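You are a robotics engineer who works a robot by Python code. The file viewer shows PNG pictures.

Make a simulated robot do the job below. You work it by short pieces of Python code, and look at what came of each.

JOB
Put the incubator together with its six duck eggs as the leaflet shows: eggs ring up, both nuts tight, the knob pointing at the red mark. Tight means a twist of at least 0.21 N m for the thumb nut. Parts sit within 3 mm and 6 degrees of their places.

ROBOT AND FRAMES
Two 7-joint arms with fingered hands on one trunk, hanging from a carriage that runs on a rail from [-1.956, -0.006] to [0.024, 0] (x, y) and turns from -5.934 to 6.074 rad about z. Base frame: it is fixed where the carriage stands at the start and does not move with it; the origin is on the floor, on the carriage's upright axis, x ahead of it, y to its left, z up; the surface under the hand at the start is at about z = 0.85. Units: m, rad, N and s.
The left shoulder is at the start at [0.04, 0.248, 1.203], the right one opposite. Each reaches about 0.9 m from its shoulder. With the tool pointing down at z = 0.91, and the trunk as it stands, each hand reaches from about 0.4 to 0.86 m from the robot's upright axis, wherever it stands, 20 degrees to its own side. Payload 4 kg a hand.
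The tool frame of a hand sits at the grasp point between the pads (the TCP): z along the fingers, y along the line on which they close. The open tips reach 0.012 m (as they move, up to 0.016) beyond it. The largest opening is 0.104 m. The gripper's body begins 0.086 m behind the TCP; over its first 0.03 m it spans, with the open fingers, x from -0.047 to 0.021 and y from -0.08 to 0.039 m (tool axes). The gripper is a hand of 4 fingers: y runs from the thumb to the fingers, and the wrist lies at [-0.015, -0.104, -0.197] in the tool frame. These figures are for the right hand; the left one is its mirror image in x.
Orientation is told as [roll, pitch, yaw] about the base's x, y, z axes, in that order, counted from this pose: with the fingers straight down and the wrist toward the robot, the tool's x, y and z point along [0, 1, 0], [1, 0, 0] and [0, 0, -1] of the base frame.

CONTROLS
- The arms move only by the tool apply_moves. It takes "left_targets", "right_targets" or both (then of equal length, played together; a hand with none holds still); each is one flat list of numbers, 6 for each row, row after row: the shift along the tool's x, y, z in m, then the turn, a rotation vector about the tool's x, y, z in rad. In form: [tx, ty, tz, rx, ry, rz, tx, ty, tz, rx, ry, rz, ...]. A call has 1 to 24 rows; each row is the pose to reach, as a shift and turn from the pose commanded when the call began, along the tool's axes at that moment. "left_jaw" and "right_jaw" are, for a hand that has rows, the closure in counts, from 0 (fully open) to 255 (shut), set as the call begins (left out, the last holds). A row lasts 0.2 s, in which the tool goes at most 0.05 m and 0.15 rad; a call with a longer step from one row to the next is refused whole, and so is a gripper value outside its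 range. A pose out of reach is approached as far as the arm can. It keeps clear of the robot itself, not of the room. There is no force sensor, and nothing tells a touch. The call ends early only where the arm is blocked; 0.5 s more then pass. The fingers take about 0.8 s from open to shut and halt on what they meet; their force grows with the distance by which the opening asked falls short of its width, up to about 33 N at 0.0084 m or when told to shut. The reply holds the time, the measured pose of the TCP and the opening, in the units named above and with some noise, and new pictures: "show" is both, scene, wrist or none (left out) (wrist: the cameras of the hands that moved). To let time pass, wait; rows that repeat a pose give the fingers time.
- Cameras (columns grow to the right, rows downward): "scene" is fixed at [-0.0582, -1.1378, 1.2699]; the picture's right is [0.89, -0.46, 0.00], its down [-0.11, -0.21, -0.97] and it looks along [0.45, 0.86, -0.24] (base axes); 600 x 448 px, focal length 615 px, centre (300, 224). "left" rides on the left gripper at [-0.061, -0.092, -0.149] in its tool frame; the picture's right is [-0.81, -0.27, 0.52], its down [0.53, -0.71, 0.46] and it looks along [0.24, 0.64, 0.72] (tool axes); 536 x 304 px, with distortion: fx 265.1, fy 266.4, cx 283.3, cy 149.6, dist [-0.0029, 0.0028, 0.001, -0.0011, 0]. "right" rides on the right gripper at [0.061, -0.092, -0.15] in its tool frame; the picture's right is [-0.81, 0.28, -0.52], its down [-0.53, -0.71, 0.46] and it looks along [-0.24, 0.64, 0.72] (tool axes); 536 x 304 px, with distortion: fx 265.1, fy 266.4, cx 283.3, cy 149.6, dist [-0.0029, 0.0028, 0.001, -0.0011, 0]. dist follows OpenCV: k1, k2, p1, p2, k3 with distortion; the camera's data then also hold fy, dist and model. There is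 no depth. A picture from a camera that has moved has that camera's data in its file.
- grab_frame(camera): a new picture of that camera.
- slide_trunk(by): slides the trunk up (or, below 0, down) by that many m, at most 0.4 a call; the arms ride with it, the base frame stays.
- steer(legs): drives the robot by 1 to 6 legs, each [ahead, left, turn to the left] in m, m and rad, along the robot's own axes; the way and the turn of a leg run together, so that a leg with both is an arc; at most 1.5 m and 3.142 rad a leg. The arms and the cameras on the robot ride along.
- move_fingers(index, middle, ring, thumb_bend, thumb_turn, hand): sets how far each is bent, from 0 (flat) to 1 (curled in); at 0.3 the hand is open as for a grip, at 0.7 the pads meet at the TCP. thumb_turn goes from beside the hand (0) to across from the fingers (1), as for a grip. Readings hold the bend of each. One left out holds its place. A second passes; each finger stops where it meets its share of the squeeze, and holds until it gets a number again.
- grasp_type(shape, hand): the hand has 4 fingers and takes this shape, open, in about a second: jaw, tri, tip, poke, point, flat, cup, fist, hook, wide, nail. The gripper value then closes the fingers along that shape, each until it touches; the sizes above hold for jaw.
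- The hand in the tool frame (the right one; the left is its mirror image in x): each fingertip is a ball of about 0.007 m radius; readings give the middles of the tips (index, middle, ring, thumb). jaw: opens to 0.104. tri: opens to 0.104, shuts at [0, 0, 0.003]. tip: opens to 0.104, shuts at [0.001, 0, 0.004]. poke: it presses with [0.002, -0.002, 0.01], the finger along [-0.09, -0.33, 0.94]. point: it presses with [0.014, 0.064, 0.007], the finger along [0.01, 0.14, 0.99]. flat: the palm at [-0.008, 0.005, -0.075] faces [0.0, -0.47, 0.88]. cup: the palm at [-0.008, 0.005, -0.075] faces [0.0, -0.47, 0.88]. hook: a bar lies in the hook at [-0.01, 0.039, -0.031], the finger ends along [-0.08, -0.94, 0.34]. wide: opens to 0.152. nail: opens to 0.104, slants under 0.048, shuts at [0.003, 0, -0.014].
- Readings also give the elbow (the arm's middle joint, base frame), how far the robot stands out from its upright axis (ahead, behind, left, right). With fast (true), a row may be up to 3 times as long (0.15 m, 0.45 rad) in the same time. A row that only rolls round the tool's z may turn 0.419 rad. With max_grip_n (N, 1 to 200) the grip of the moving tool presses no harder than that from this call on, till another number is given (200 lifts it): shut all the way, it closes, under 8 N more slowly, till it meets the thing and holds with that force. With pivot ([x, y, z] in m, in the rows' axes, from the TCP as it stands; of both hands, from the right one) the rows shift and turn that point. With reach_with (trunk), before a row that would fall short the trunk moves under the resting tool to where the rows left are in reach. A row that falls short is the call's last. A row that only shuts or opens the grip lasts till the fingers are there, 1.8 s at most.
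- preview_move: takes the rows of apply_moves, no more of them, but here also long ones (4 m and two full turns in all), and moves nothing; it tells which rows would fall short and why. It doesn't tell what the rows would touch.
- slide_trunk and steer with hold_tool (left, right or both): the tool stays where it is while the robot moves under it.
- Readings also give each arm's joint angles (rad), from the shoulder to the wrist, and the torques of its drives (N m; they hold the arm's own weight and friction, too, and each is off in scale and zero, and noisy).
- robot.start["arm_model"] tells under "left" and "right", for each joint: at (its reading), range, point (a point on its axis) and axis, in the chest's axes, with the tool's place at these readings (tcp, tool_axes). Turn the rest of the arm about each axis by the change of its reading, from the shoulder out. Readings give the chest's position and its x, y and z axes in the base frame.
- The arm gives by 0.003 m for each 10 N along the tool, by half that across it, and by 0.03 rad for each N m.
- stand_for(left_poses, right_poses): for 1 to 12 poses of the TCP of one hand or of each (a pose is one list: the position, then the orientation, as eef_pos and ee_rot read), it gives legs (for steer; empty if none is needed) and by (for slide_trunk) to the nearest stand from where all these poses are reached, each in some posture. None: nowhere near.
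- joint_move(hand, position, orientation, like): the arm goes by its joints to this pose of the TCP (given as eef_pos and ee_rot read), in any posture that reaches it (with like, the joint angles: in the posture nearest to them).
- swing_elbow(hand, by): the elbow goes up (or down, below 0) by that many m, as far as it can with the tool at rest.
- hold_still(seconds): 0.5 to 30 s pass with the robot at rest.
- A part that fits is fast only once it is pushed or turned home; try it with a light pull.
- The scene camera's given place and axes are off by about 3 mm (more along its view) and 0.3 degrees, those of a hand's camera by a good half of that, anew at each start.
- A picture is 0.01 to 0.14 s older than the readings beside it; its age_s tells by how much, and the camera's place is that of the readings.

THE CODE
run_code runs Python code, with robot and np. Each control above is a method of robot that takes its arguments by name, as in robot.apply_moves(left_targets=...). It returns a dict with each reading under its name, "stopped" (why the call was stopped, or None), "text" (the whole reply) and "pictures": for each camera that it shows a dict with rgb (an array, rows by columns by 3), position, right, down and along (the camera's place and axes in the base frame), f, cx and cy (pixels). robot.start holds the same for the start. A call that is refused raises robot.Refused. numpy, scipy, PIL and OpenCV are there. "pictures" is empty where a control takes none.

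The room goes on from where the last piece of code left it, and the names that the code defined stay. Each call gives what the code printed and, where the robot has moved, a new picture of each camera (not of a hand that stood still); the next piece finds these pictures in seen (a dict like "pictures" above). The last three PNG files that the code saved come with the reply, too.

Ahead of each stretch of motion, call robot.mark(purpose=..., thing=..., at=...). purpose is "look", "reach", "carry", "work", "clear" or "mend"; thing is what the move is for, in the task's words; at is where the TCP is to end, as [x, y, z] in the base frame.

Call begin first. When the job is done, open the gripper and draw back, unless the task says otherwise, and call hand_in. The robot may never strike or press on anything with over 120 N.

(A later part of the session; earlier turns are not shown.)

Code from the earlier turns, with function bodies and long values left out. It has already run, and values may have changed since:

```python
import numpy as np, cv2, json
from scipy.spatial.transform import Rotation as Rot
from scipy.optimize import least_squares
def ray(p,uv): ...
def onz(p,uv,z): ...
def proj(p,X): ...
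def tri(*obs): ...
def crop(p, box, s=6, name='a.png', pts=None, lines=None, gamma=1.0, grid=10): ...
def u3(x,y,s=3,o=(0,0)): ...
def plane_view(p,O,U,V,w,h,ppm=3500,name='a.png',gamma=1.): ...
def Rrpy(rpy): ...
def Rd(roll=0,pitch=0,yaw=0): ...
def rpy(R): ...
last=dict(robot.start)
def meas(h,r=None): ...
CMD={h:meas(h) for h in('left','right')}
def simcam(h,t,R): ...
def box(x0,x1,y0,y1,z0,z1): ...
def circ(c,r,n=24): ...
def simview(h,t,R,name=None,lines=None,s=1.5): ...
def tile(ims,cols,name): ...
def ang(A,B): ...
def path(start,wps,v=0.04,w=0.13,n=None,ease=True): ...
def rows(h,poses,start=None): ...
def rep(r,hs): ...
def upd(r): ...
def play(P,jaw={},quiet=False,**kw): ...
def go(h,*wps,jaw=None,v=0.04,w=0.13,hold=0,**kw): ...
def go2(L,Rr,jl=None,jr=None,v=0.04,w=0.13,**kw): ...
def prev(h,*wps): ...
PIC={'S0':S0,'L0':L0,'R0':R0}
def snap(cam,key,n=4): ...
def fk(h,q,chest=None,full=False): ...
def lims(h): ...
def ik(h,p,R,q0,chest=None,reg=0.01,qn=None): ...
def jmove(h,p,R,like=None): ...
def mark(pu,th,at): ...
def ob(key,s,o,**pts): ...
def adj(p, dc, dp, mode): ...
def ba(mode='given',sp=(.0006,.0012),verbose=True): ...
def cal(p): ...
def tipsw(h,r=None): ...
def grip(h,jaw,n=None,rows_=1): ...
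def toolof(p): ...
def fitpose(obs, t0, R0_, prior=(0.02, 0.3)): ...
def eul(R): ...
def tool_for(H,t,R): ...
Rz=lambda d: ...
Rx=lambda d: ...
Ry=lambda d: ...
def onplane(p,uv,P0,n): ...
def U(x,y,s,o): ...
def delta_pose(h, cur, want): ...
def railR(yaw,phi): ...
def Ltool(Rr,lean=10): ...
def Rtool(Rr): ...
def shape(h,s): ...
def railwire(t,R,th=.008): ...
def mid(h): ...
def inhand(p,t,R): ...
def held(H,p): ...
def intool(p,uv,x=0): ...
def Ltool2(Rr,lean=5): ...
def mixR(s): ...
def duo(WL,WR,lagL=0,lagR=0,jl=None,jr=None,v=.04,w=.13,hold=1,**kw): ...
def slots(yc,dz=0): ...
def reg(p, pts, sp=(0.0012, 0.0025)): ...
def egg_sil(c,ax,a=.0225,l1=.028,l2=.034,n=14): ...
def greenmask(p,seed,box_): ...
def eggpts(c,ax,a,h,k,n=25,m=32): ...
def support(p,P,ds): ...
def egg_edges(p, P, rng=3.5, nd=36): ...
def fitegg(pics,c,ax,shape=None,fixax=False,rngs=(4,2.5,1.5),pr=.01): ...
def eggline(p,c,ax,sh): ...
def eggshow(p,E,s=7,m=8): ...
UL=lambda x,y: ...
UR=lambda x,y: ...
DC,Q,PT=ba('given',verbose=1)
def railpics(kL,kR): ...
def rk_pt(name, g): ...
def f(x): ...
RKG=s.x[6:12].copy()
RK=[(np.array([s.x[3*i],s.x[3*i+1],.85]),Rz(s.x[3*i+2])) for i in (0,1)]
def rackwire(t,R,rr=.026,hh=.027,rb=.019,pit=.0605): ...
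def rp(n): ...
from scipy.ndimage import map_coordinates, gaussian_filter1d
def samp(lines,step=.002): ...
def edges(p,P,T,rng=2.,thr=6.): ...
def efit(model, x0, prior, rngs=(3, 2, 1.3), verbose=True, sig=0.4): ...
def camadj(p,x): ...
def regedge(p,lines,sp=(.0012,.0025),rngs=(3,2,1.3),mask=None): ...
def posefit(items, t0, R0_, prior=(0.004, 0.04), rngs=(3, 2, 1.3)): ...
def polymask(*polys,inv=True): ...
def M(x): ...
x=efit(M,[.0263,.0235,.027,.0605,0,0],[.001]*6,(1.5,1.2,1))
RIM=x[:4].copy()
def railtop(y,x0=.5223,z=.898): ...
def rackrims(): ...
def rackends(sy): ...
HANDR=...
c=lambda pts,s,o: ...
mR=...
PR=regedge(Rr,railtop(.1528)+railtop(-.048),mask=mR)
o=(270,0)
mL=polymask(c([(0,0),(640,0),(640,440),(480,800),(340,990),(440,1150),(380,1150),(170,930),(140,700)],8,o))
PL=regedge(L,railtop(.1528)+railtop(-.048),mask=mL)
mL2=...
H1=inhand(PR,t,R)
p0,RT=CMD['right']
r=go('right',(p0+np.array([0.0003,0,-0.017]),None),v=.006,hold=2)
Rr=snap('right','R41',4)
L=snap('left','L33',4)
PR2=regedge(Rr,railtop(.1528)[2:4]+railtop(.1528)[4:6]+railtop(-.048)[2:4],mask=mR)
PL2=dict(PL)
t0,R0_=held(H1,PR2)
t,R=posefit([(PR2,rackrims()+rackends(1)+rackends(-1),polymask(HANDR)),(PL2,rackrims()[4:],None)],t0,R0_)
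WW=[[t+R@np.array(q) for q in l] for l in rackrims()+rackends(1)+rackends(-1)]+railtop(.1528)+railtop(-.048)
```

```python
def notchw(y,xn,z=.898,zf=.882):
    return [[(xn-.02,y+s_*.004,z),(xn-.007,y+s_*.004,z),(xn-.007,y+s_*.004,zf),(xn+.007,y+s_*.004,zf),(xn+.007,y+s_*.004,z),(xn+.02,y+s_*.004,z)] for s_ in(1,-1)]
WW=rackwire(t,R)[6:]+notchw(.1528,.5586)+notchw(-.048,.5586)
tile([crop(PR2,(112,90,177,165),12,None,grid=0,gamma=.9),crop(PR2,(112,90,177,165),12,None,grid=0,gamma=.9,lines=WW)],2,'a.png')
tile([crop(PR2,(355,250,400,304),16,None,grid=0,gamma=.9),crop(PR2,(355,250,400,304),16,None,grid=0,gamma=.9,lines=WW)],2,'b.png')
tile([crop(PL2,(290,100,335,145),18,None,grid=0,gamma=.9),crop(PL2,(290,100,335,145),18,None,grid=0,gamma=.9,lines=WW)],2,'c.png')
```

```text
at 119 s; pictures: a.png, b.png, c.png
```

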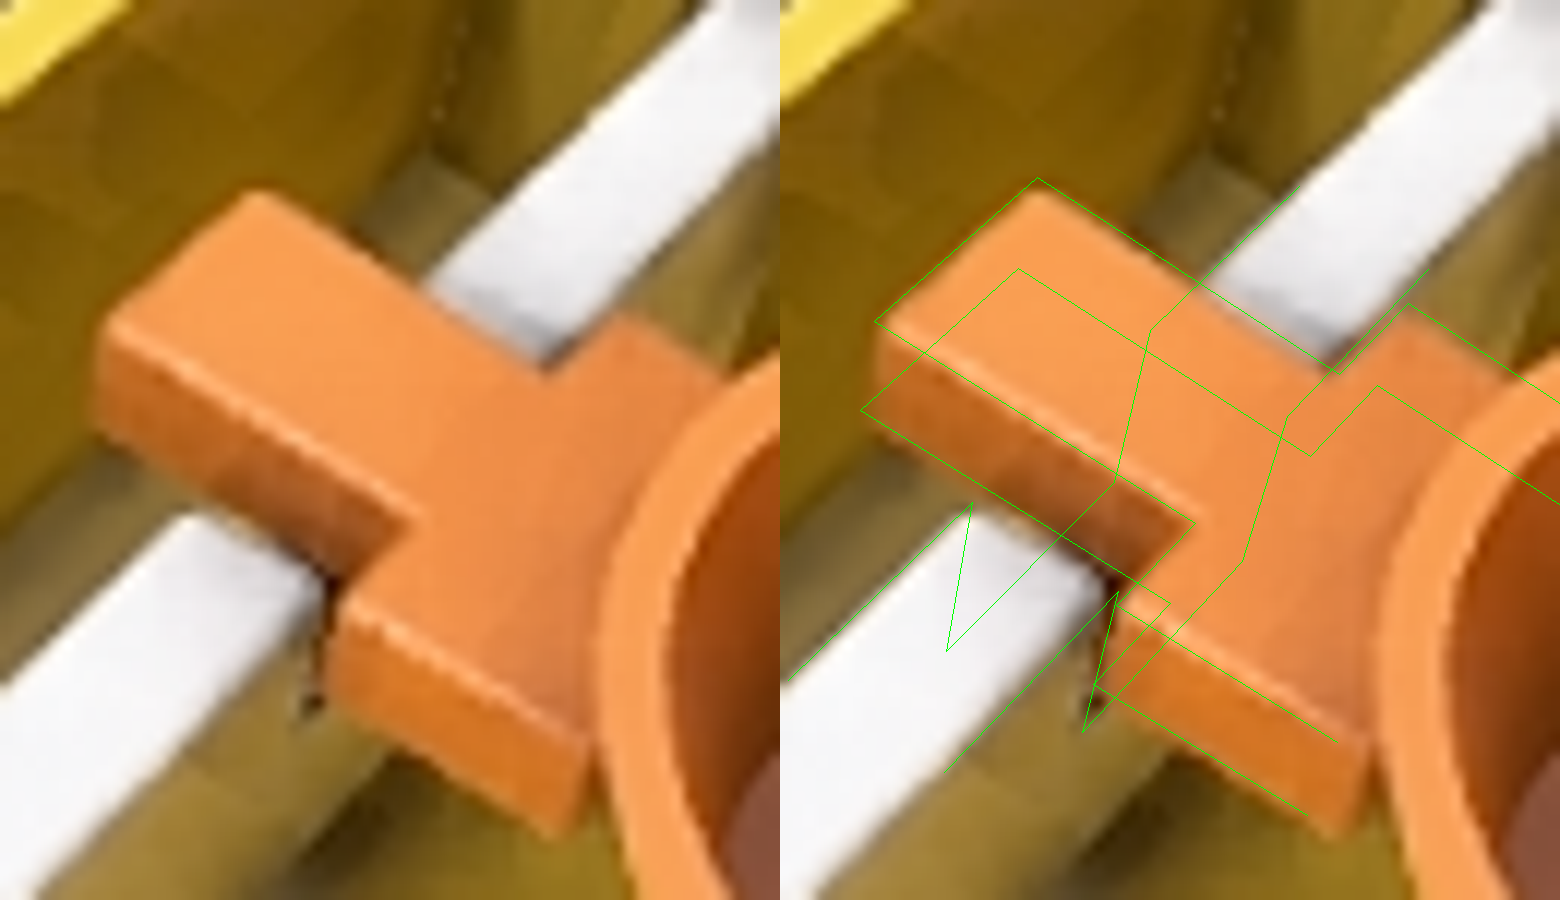

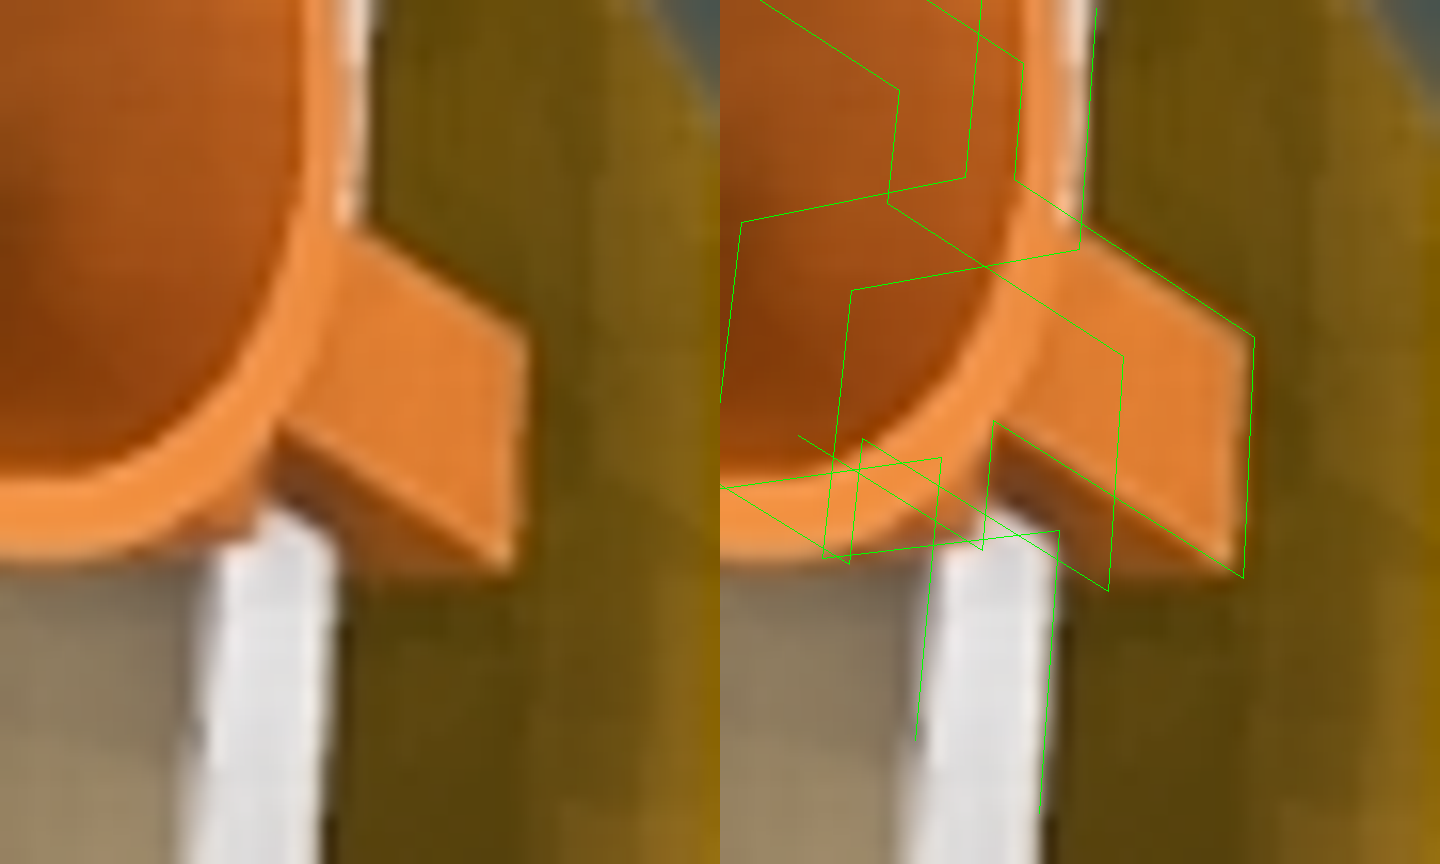

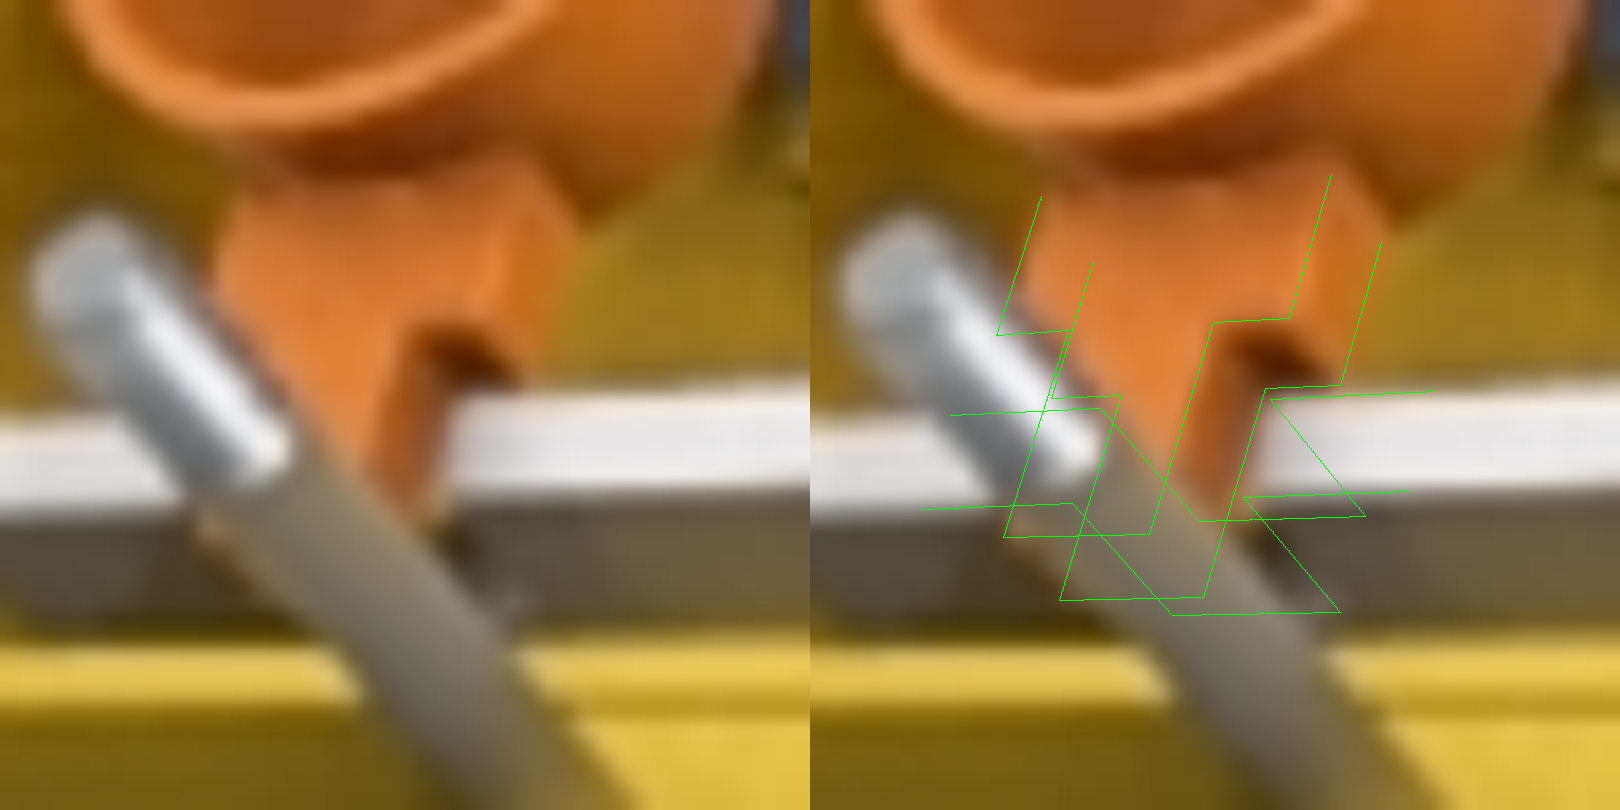

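```python
p0,RT=CMD['right']
r=go('right',(p0+np.array([-0.0018,0,0]),None),(p0+np.array([-0.0018,0,-0.004]),None),v=.002,hold=2)
print(r['right_joint torques'])
Rr=snap('right','R42',4); L=snap('left','L34',4)
PR3=regedge(Rr,railtop(.1528)[2:4]+railtop(.1528)[4:6]+railtop(-.048)[2:4],mask=mR)
PL3=dict(PL); PL3['rgb']=L['rgb']
t0,R0_=held(H1,PR3)
t,R=posefit([(PR3,rackrims()+rackends(1)+rackends(-1),polymask(HANDR)),(PL3,rackrims()[4:],None)],t0,R0_)
print(t0,eul(R0_)); print(t,eul(R))
tile([crop(PR3,(112,85,177,165),10,None,grid=0,gamma=.9),crop(PR3,(355,250,405,304),14,None,grid=0,gamma=.9)],2,'a.png')
```

```text
right t=120.8 pos [0.556  0.0528 0.9051] rpy [ 0.  -0.1  1.7] err mm [-1.   0.   0.6] deg [ 0.  -0.1  0.1] w 0.0396 q [1.14, 0.24, -1.37, 1.62, 0.54, -1.49, 1.28]
[17.96, -0.39, 9.3, 2.47, -0.71, 0.37, -0.09]
n [(95, 138, 0.35)]
sd [0.0006 0.0009 0.0008 0.002  0.0022 0.0021]
reg [ 1.1 -0.8 -1.3 -0.4  0.6  1. ]
n [(372, 378, 0.1), (151, 154, 0.44)]
sd [0.0001 0.0001 0.0001 0.0014 0.0037 0.001 ]
[0.5587 0.0527 0.8836] [-0.4 -0.6  0. ]
[0.5583 0.0527 0.8846] [ 0.7 -0.5 -0. ]
at 121 s; pictures: scene, right, a.png
```

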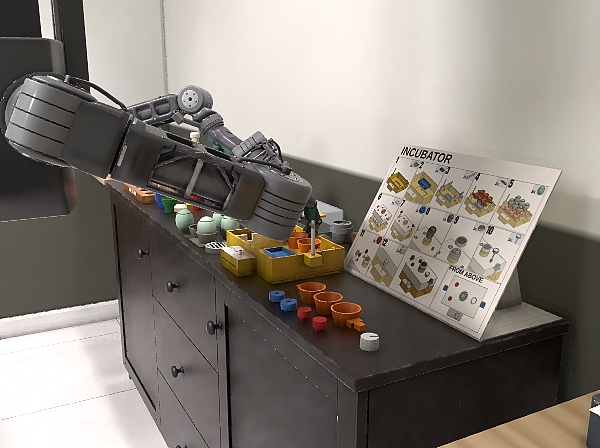

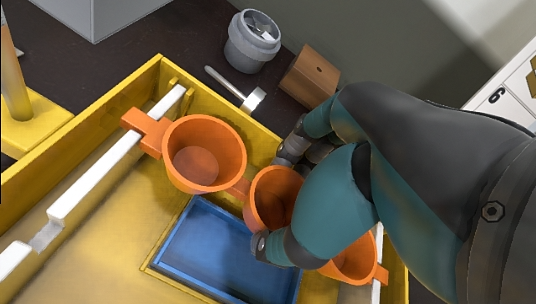

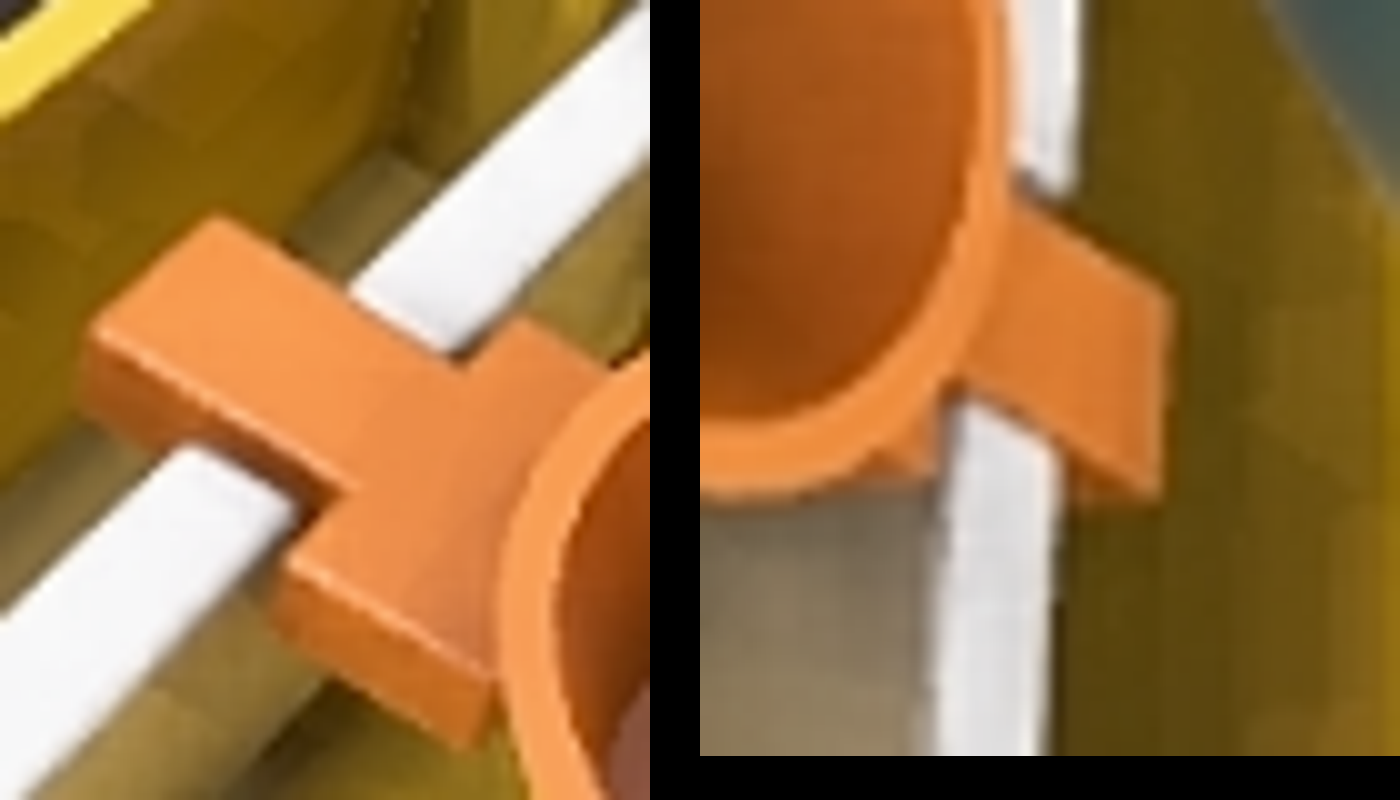

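```python
p0,RT=CMD['right']
mark('clear','far egg rack',p0+np.array([0,0,0.04]))
P=[(p0,RT),(p0+np.array([0,0,.001]),RT),(p0+np.array([0,0,.006]),RT),(p0+np.array([0,0,.018]),RT),(p0+np.array([-.003,0,.04]),RT),(p0+np.array([-.003,0,.04]),RT)]
r=play({'right':P},{'right':122})
Rr=snap('right','R43',4); L=snap('left','L35',4)
PL4=dict(PL); PL4['rgb']=L['rgb']
t,R=np.array([.5586,.0524,.8751]),np.eye(3)
crop(cal(Rr),(100,80,400,304),5.5,'a.png',grid=0,gamma=.8,lines=rackwire(t,R)+railtop(.1528)+railtop(-.048))
crop(PL4,(270,0,430,160),8,'b.png',grid=0,gamma=.8,lines=rackwire(t,R)+railtop(.1528)+railtop(-.048))
```

```text
right t=123.0 pos [0.5549 0.0537 0.944 ] rpy [0.2 0.1 1.8] err mm [ 0.9  0.9 -0.5] deg [0.2 0.1 0.2] w 0.0549 q [1.18, 0.24, -1.32, 1.65, 0.59, -1.56, 1.25]
at 123 s; pictures: scene, right, a.png, b.png
```

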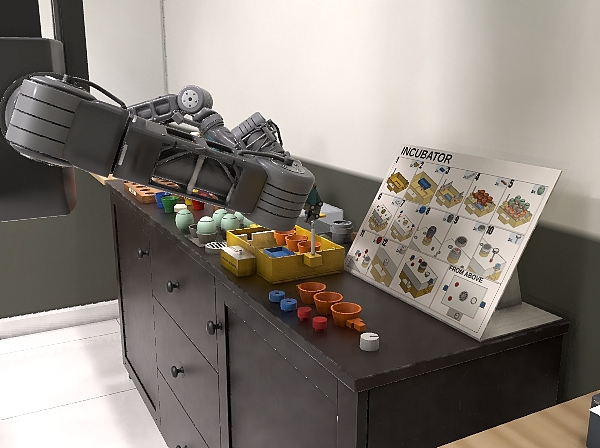

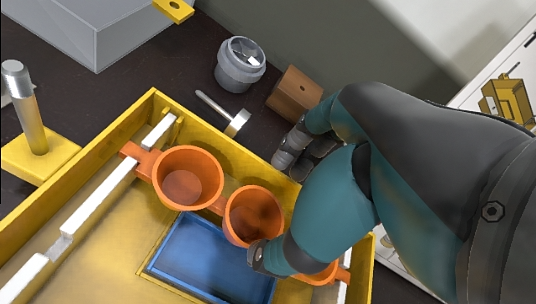

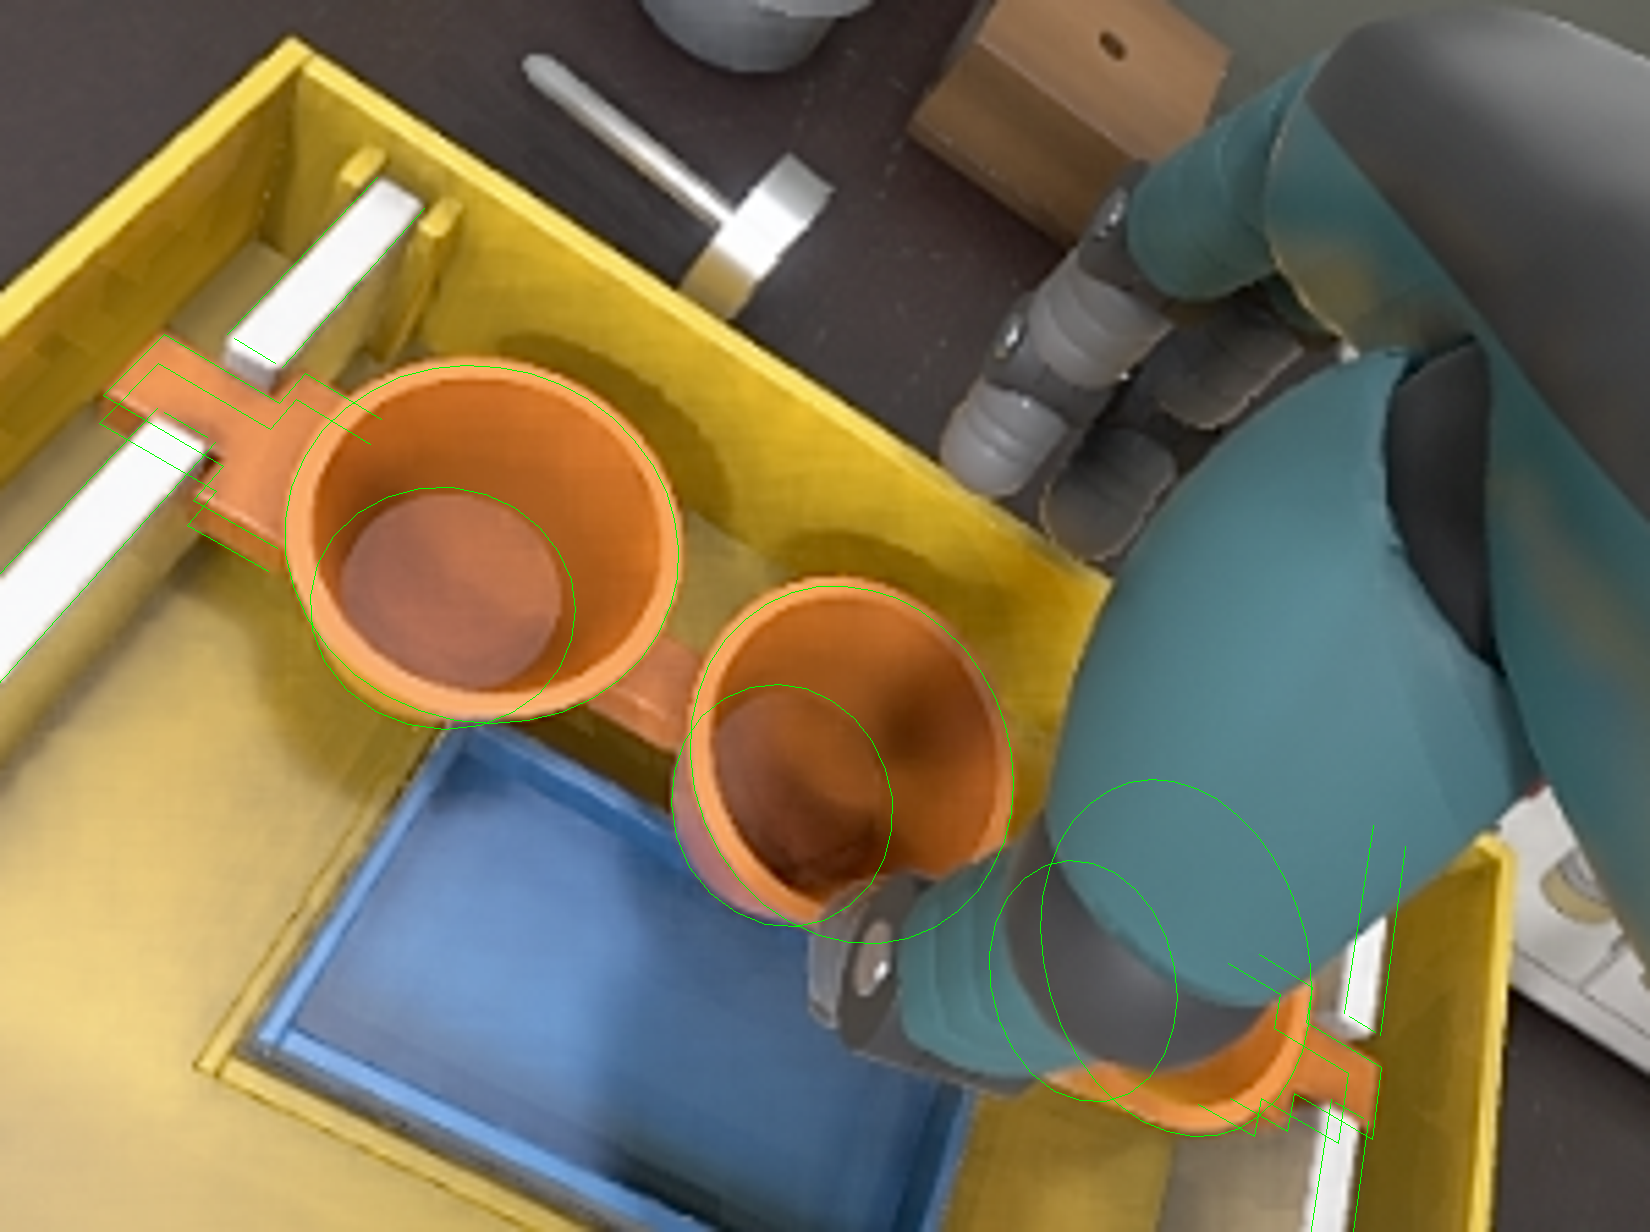

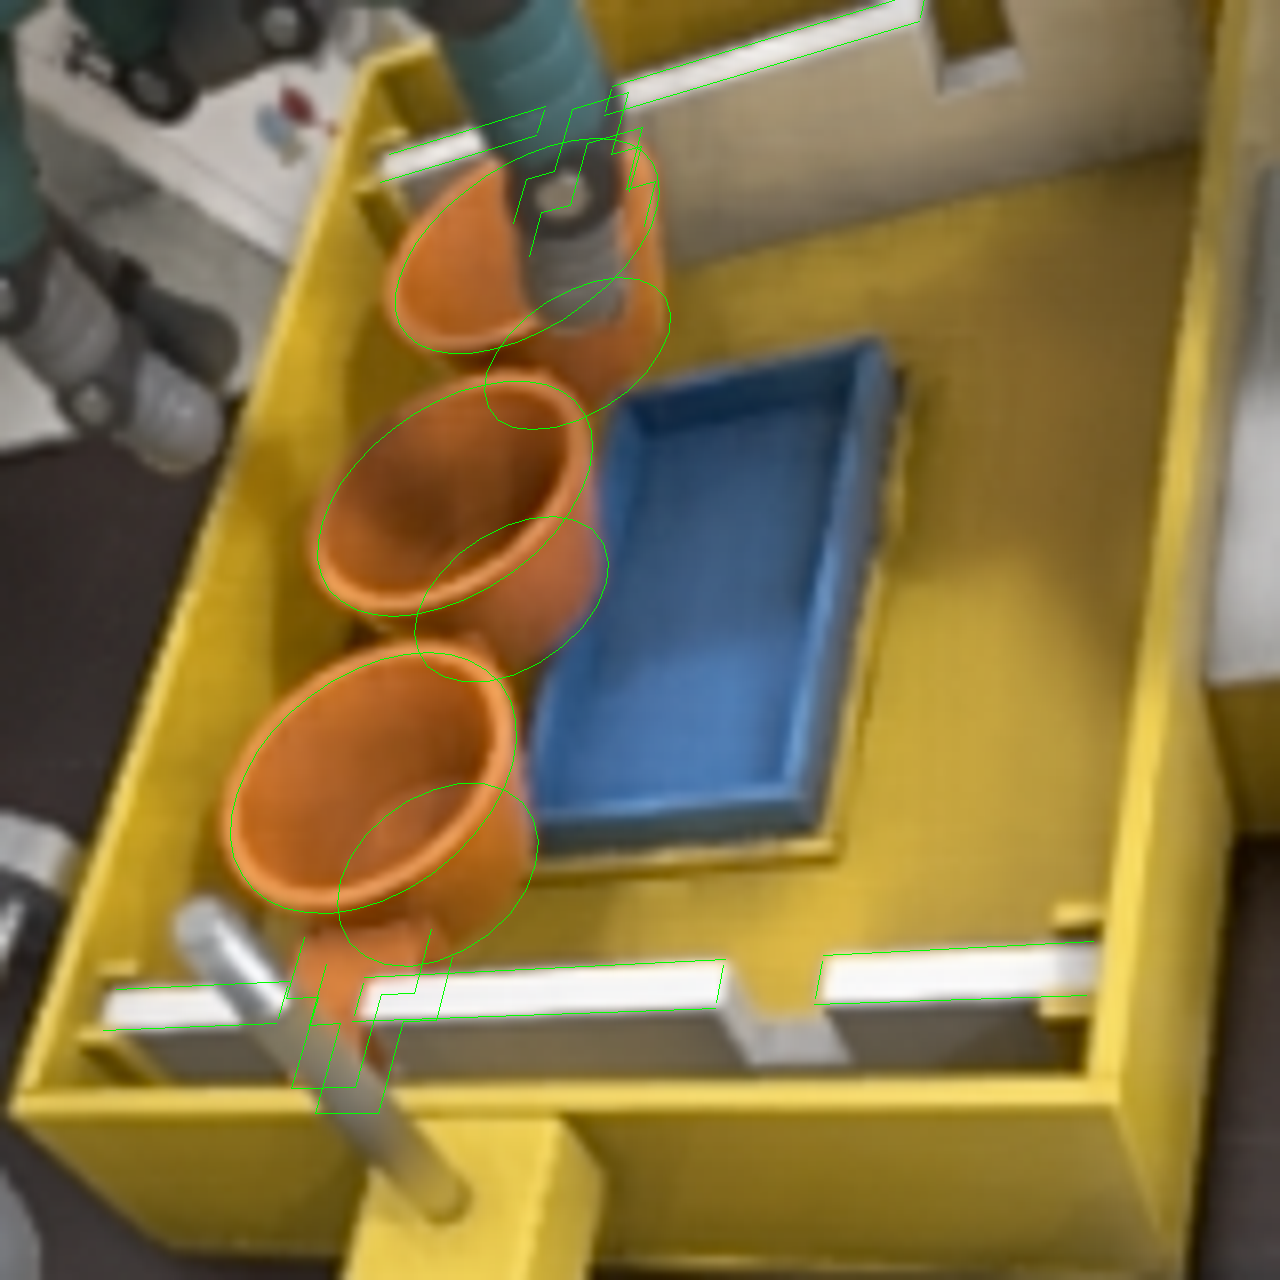

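```python
PR4=regedge(Rr,railtop(.1528,.5216)+railtop(-.048,.5216)[2:6],mask=polymask(HANDR))
t,R=posefit([(PR4,rackrims(),polymask(HANDR)),(PL4,rackrims()[2:],None)],t,R); print('seated',t,eul(R)); RKS=[None,(t,R)]
mark('reach','near egg rack',[0.4705,-0.2434,0.8735])
RT=Rd(0,0,0.3)
r=go('right',((0.545,0.03,0.99),RT),((0.52,-0.03,1.003),RT),((0.49,-0.14,1.0),RT),((0.4705,-0.2434,0.945),RT),((0.4705,-0.2434,0.912),RT),jaw=117,hold=2)
print(tipsw('right').round(4))
Rr=snap('right','R44',4)
t,R=posefit([(cal(Rr),rackrims()+rackends(1)+rackends(-1),polymask(HANDR))],*RK[0],prior=(np.array([.004,.004,.0003]),np.array([.002,.002,.04]))); print(t,eul(R))
crop(cal(Rr),(0,0,536,304),3,'a.png',grid=0,gamma=.8,lines=rackwire(t,R))
```

```text
n [(181, 241, 0.32)]
sd [0.0005 0.0004 0.0002 0.0019 0.002  0.0018]
reg [ 1.3  0.  -2.   0.9 -1.1  1.3]
n [(318, 320, 0.11), (305, 308, 0.13)]
sd [0.0002 0.0001 0.0001 0.002  0.0044 0.0014]
seated [0.5586 0.0528 0.8772] [-0.2 -0.4 -0.1]
right t=125.7 pos [ 0.4698 -0.2438  0.9101] rpy [-0.1 -0.1  0.2] err mm [-0.7 -0.4 -1.9] deg [-0.1 -0.1 -0.1] w 0.0559 q [0.91, 1.22, -1.16, 2.28, 0.69, -1.23, 1.13]
[[ 0.5047 -0.235   0.907 ]
 [ 0.5061 -0.253   0.9054]
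 [ 0.4631 -0.2682  0.9655]
 [ 0.4338 -0.2434  0.9071]]
n [(386, 388, 0.09)]
sd [0.0001 0.0001 0.0001 0.0015 0.0018 0.001 ]
[ 0.4683 -0.244   0.8494] [0.1 0.  0.2]
at 126 s; pictures: scene, right, a.png
```

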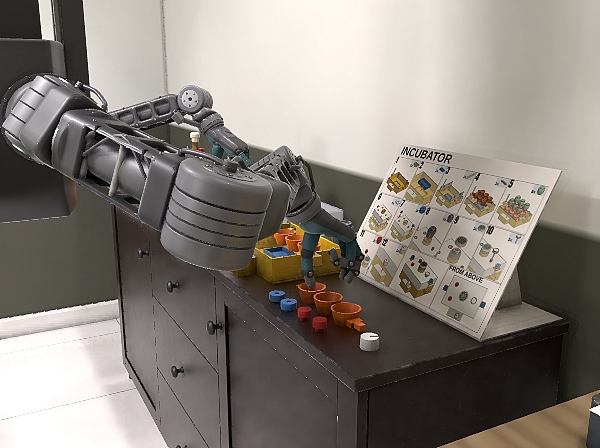

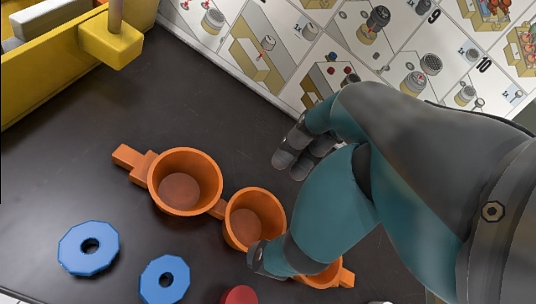

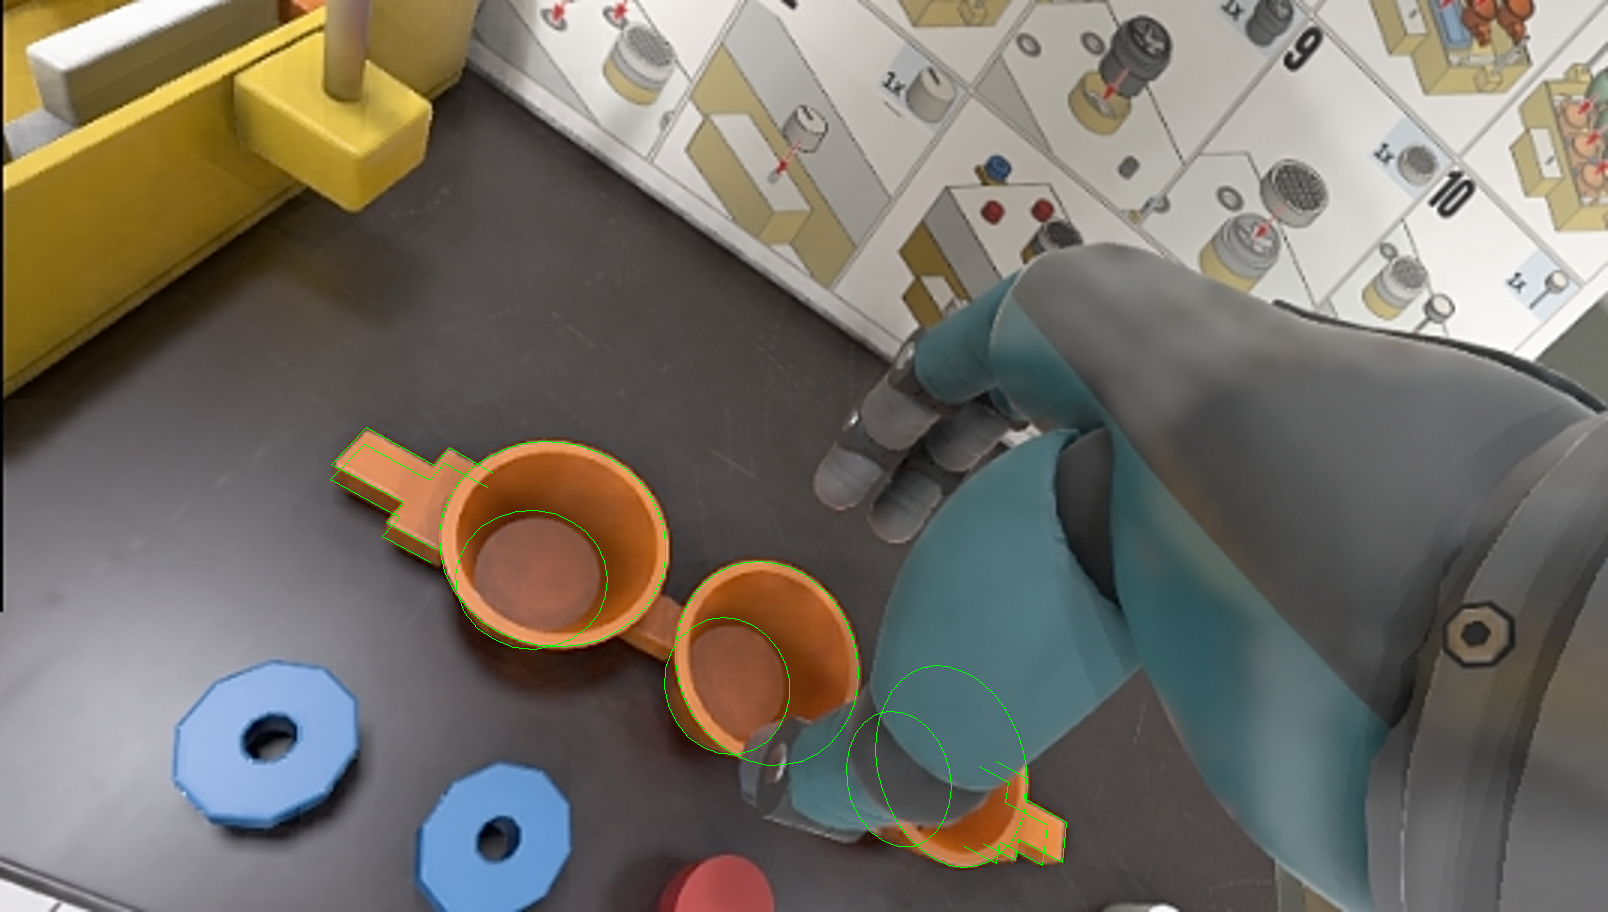

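```python
RKG[5]=0.005
tr,Rr0=t,R
r=go('right',((0.4692,-0.244,0.895),None),((0.4692,-0.244,0.8738),None),v=.016,hold=1)
grip('right',255,10)
Rr=snap('right','R45',2)
t,R=posefit([(cal(Rr),rackrims()+rackends(1)+rackends(-1),polymask(HANDR))],tr+np.array([.001,0,0]),Rr0,prior=(np.array([.004,.004,.001]),np.array([.01,.01,.04]))); print(t,eul(R))
H0=inhand(Rr,t,R); print(H0[0])
if 0.035<last['right_width']<0.048:
    mark('carry','near egg rack',[0.485,0.0524,0.905])
    r=go('right',((0.4692,-0.244,0.89),None),((0.471,-0.241,0.945),None),v=.022,hold=1)
Rr=snap('right','R46',4)
t,R=posefit([(cal(Rr),rackrims()+rackends(1)+rackends(-1),polymask(HANDR))],*held(H0,Rr),rngs=(4,2.5,1.3)); print(t,eul(R))
H1=inhand(Rr,t,R); print(H1[0])
crop(cal(Rr),(90,90,410,304),5,'a.png',grid=0,gamma=.8,lines=rackwire(t,R))
```

```text
right t=127.0 pos [ 0.4692 -0.245   0.8731] rpy [-0.1 -0.1  0.1] err mm [ 0.  -1.  -0.7] deg [-0.1 -0.1 -0.2] w 0.0559 q [0.84, 1.2, -1.2, 2.24, 0.59, -1.17, 1.16]
right t=128.1 pos [ 0.4691 -0.245   0.8728] rpy [-0.1  0.   0.1] err mm [-0.1 -1.  -1. ] deg [-0.1 -0.  -0.2] w 0.0419 q [0.84, 1.2, -1.2, 2.24, 0.59, -1.17, 1.16]
tips [[0.0098, 0.0266, 0.0044], [-0.0085, 0.0277, 0.0038], [-0.0244, -0.0069, -0.0581], [0.0, -0.0292, 0.0031]] [0.54, 0.54, 0.97, 0.53, 1.0]
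n [(370, 373, 0.09)]
sd [0.0001 0.0001 0.0001 0.0017 0.0035 0.0012]
[ 0.4682 -0.243   0.8512] [ 0.4 -0.2 -0.1]
[-0.     -0.0008  0.023 ]
right t=129.6 pos [ 0.4706 -0.2398  0.9456] rpy [-0.1 -0.1  0.1] err mm [-0.4  1.2  0.6] deg [-0.1 -0.1 -0.2] w 0.0393 q [0.98, 1.22, -1.13, 2.3, 0.77, -1.29, 1.11]
n [(371, 375, 0.11)]
sd [0.0002 0.0001 0.0001 0.0017 0.0038 0.0012]
[ 0.4717 -0.2409  0.9222] [ 0.9  0.1 -0.5]
[ 0.     -0.0011  0.0229]
at 130 s; pictures: scene, right, a.png
```

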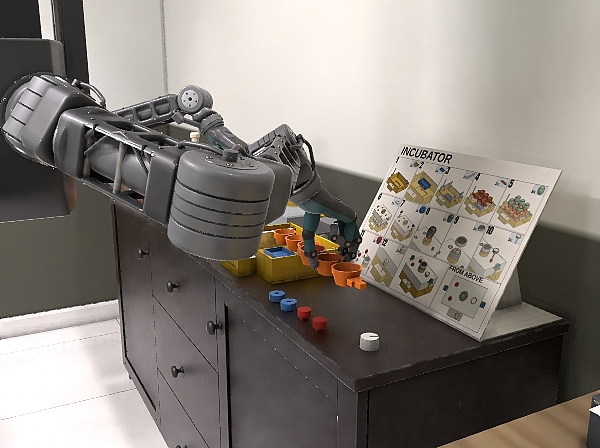

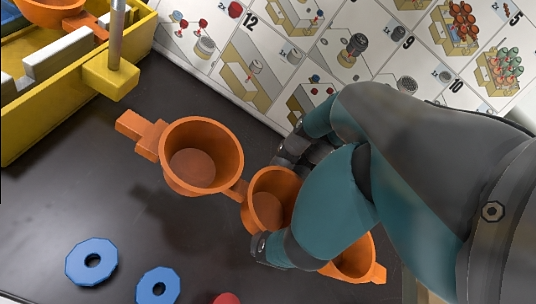

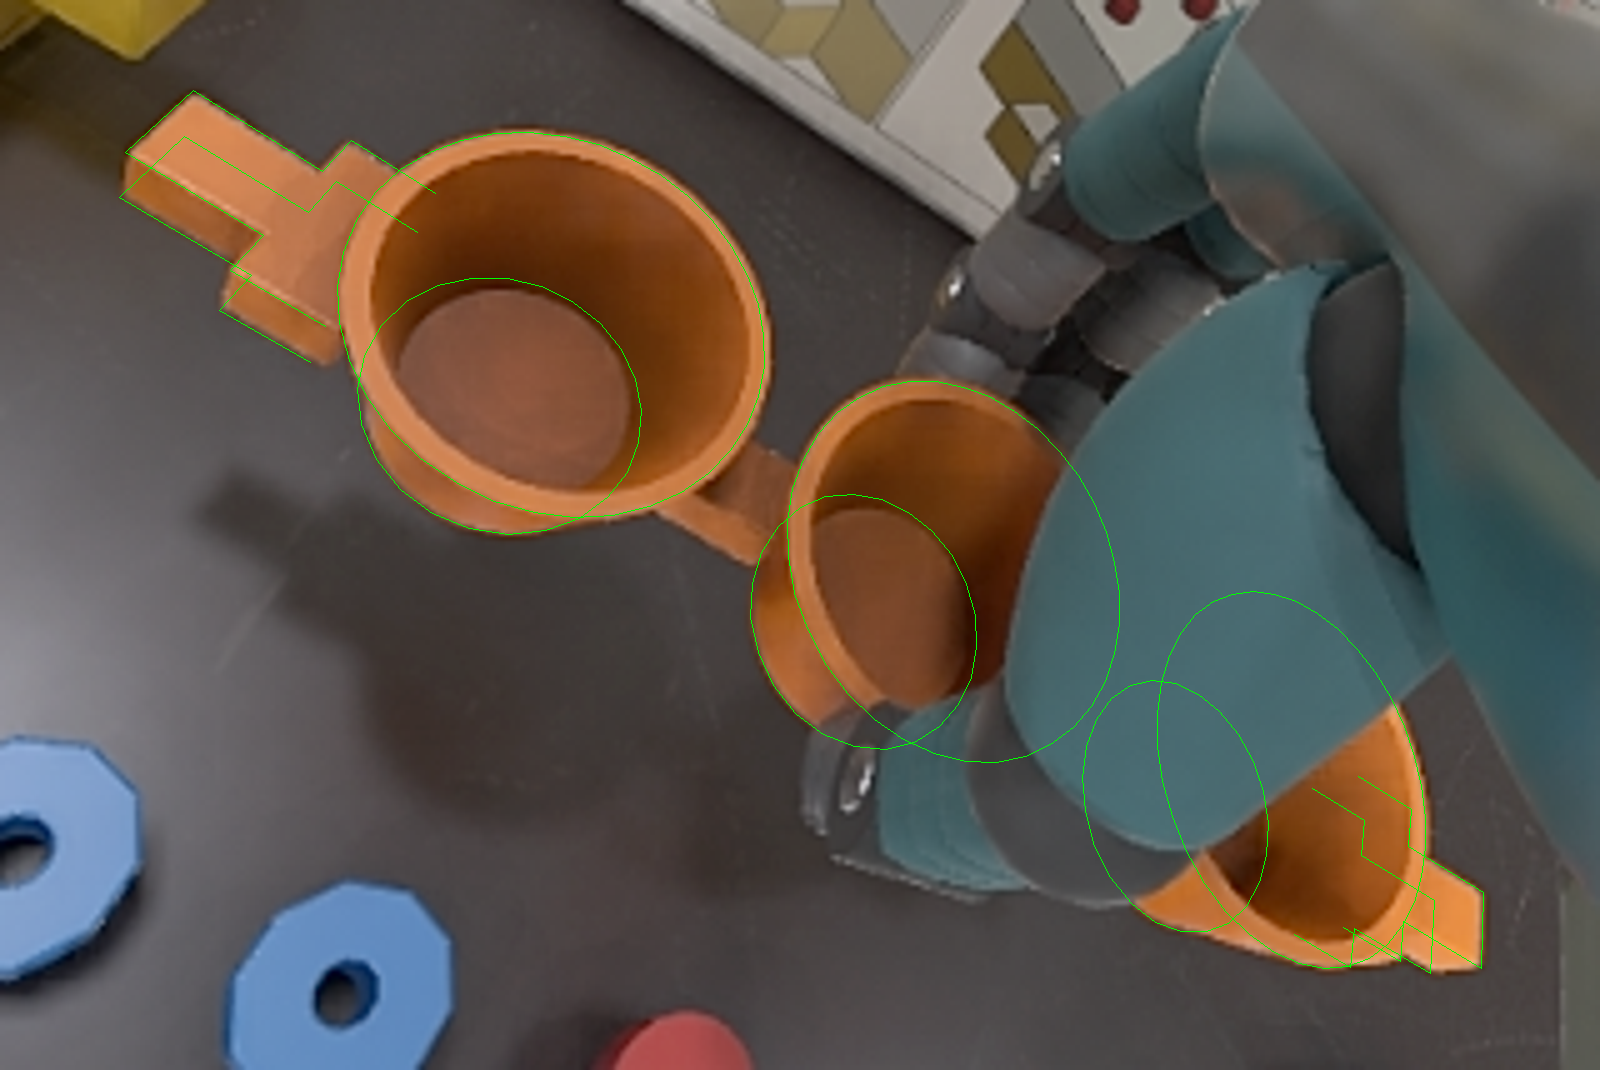

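```python
tt,RT=tool_for(H1,(0.4853,0.0526,0.903),Rz(0.0)); print(tt,np.degrees(rpy(RT)))
r=go('right',((0.476,-0.215,1.002),RT),((0.482,-0.15,1.012),RT),((tt[0],0.01,1.005),RT),((tt[0],tt[1],0.97),RT),((tt[0],tt[1],0.9255),RT),v=.035,hold=2)
Rr=snap('right','R47',4); L=snap('left','L36',4)
RT0=railtop(.1528,.5216)+railtop(-.048,.5216)
o=(60,70)
mR=polymask(HANDR,c([(245,225),(315,155),(440,225),(470,195),(640,180),(860,400),(760,600),(440,440),(330,360)],4.5,o),c([(1130,890),(1450,680),(1490,900),(1490,975),(1300,975)],4.5,o))
PR=regedge(Rr,RT0,mask=mR)
PL5=dict(PL); PL5['rgb']=L['rgb']
t0,R0_=held(H1,PR)
t,R=posefit([(PR,rackrims()+rackends(1)+rackends(-1),polymask(HANDR)),(PL5,rackrims()[4:]+rackends(1),None)],t0,R0_)
print(t0,eul(R0_)); print(t,eul(R))
for sy in(1,-1): print('axle',t+R@np.array([0,sy*.1,RKG[5]]),'shoulder',t+R@np.array([0,sy*.095,RKG[5]]))
WW=[[t+R@np.array(q) for q in l] for l in rackrims()+rackends(1)+rackends(-1)]+RT0
crop(PR,(100,40,400,304),5,'a.png',grid=0,gamma=.8,lines=WW)
crop(PL5,(270,0,430,160),8,'b.png',grid=0,gamma=.8,lines=WW)
```

```text
[0.4863 0.0529 0.9259] [-0.7649 -0.2091  0.5609]
right t=132.7 pos [0.487  0.0527 0.9251] rpy [-0.6 -0.2  0.6] err mm [ 0.7 -0.2 -0.4] deg [ 0.1 -0.   0.1] w 0.0396 q [1.16, 0.27, -1.4, 1.86, 0.55, -1.67, 1.42]
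n [(142, 162, 0.34)]
sd [0.0005 0.0005 0.0004 0.0017 0.0022 0.0017]
reg [ 0.  -0.9 -1.8  1.5 -0.4  1.8]
n [(370, 374, 0.16), (186, 188, 0.25)]
sd [0.0001 0.0001 0.0001 0.0012 0.0036 0.0009]
[0.4871 0.0541 0.9027] [ 0.1 -0.  -0.1]
[0.4865 0.054  0.9042] [ 0.1 -0.1 -0.4]
axle [0.4872 0.154  0.9093] shoulder [0.4872 0.149  0.9093]
axle [ 0.4857 -0.046   0.909 ] shoulder [ 0.4857 -0.041   0.909 ]
at 133 s; pictures: scene, right, a.png, b.png
```

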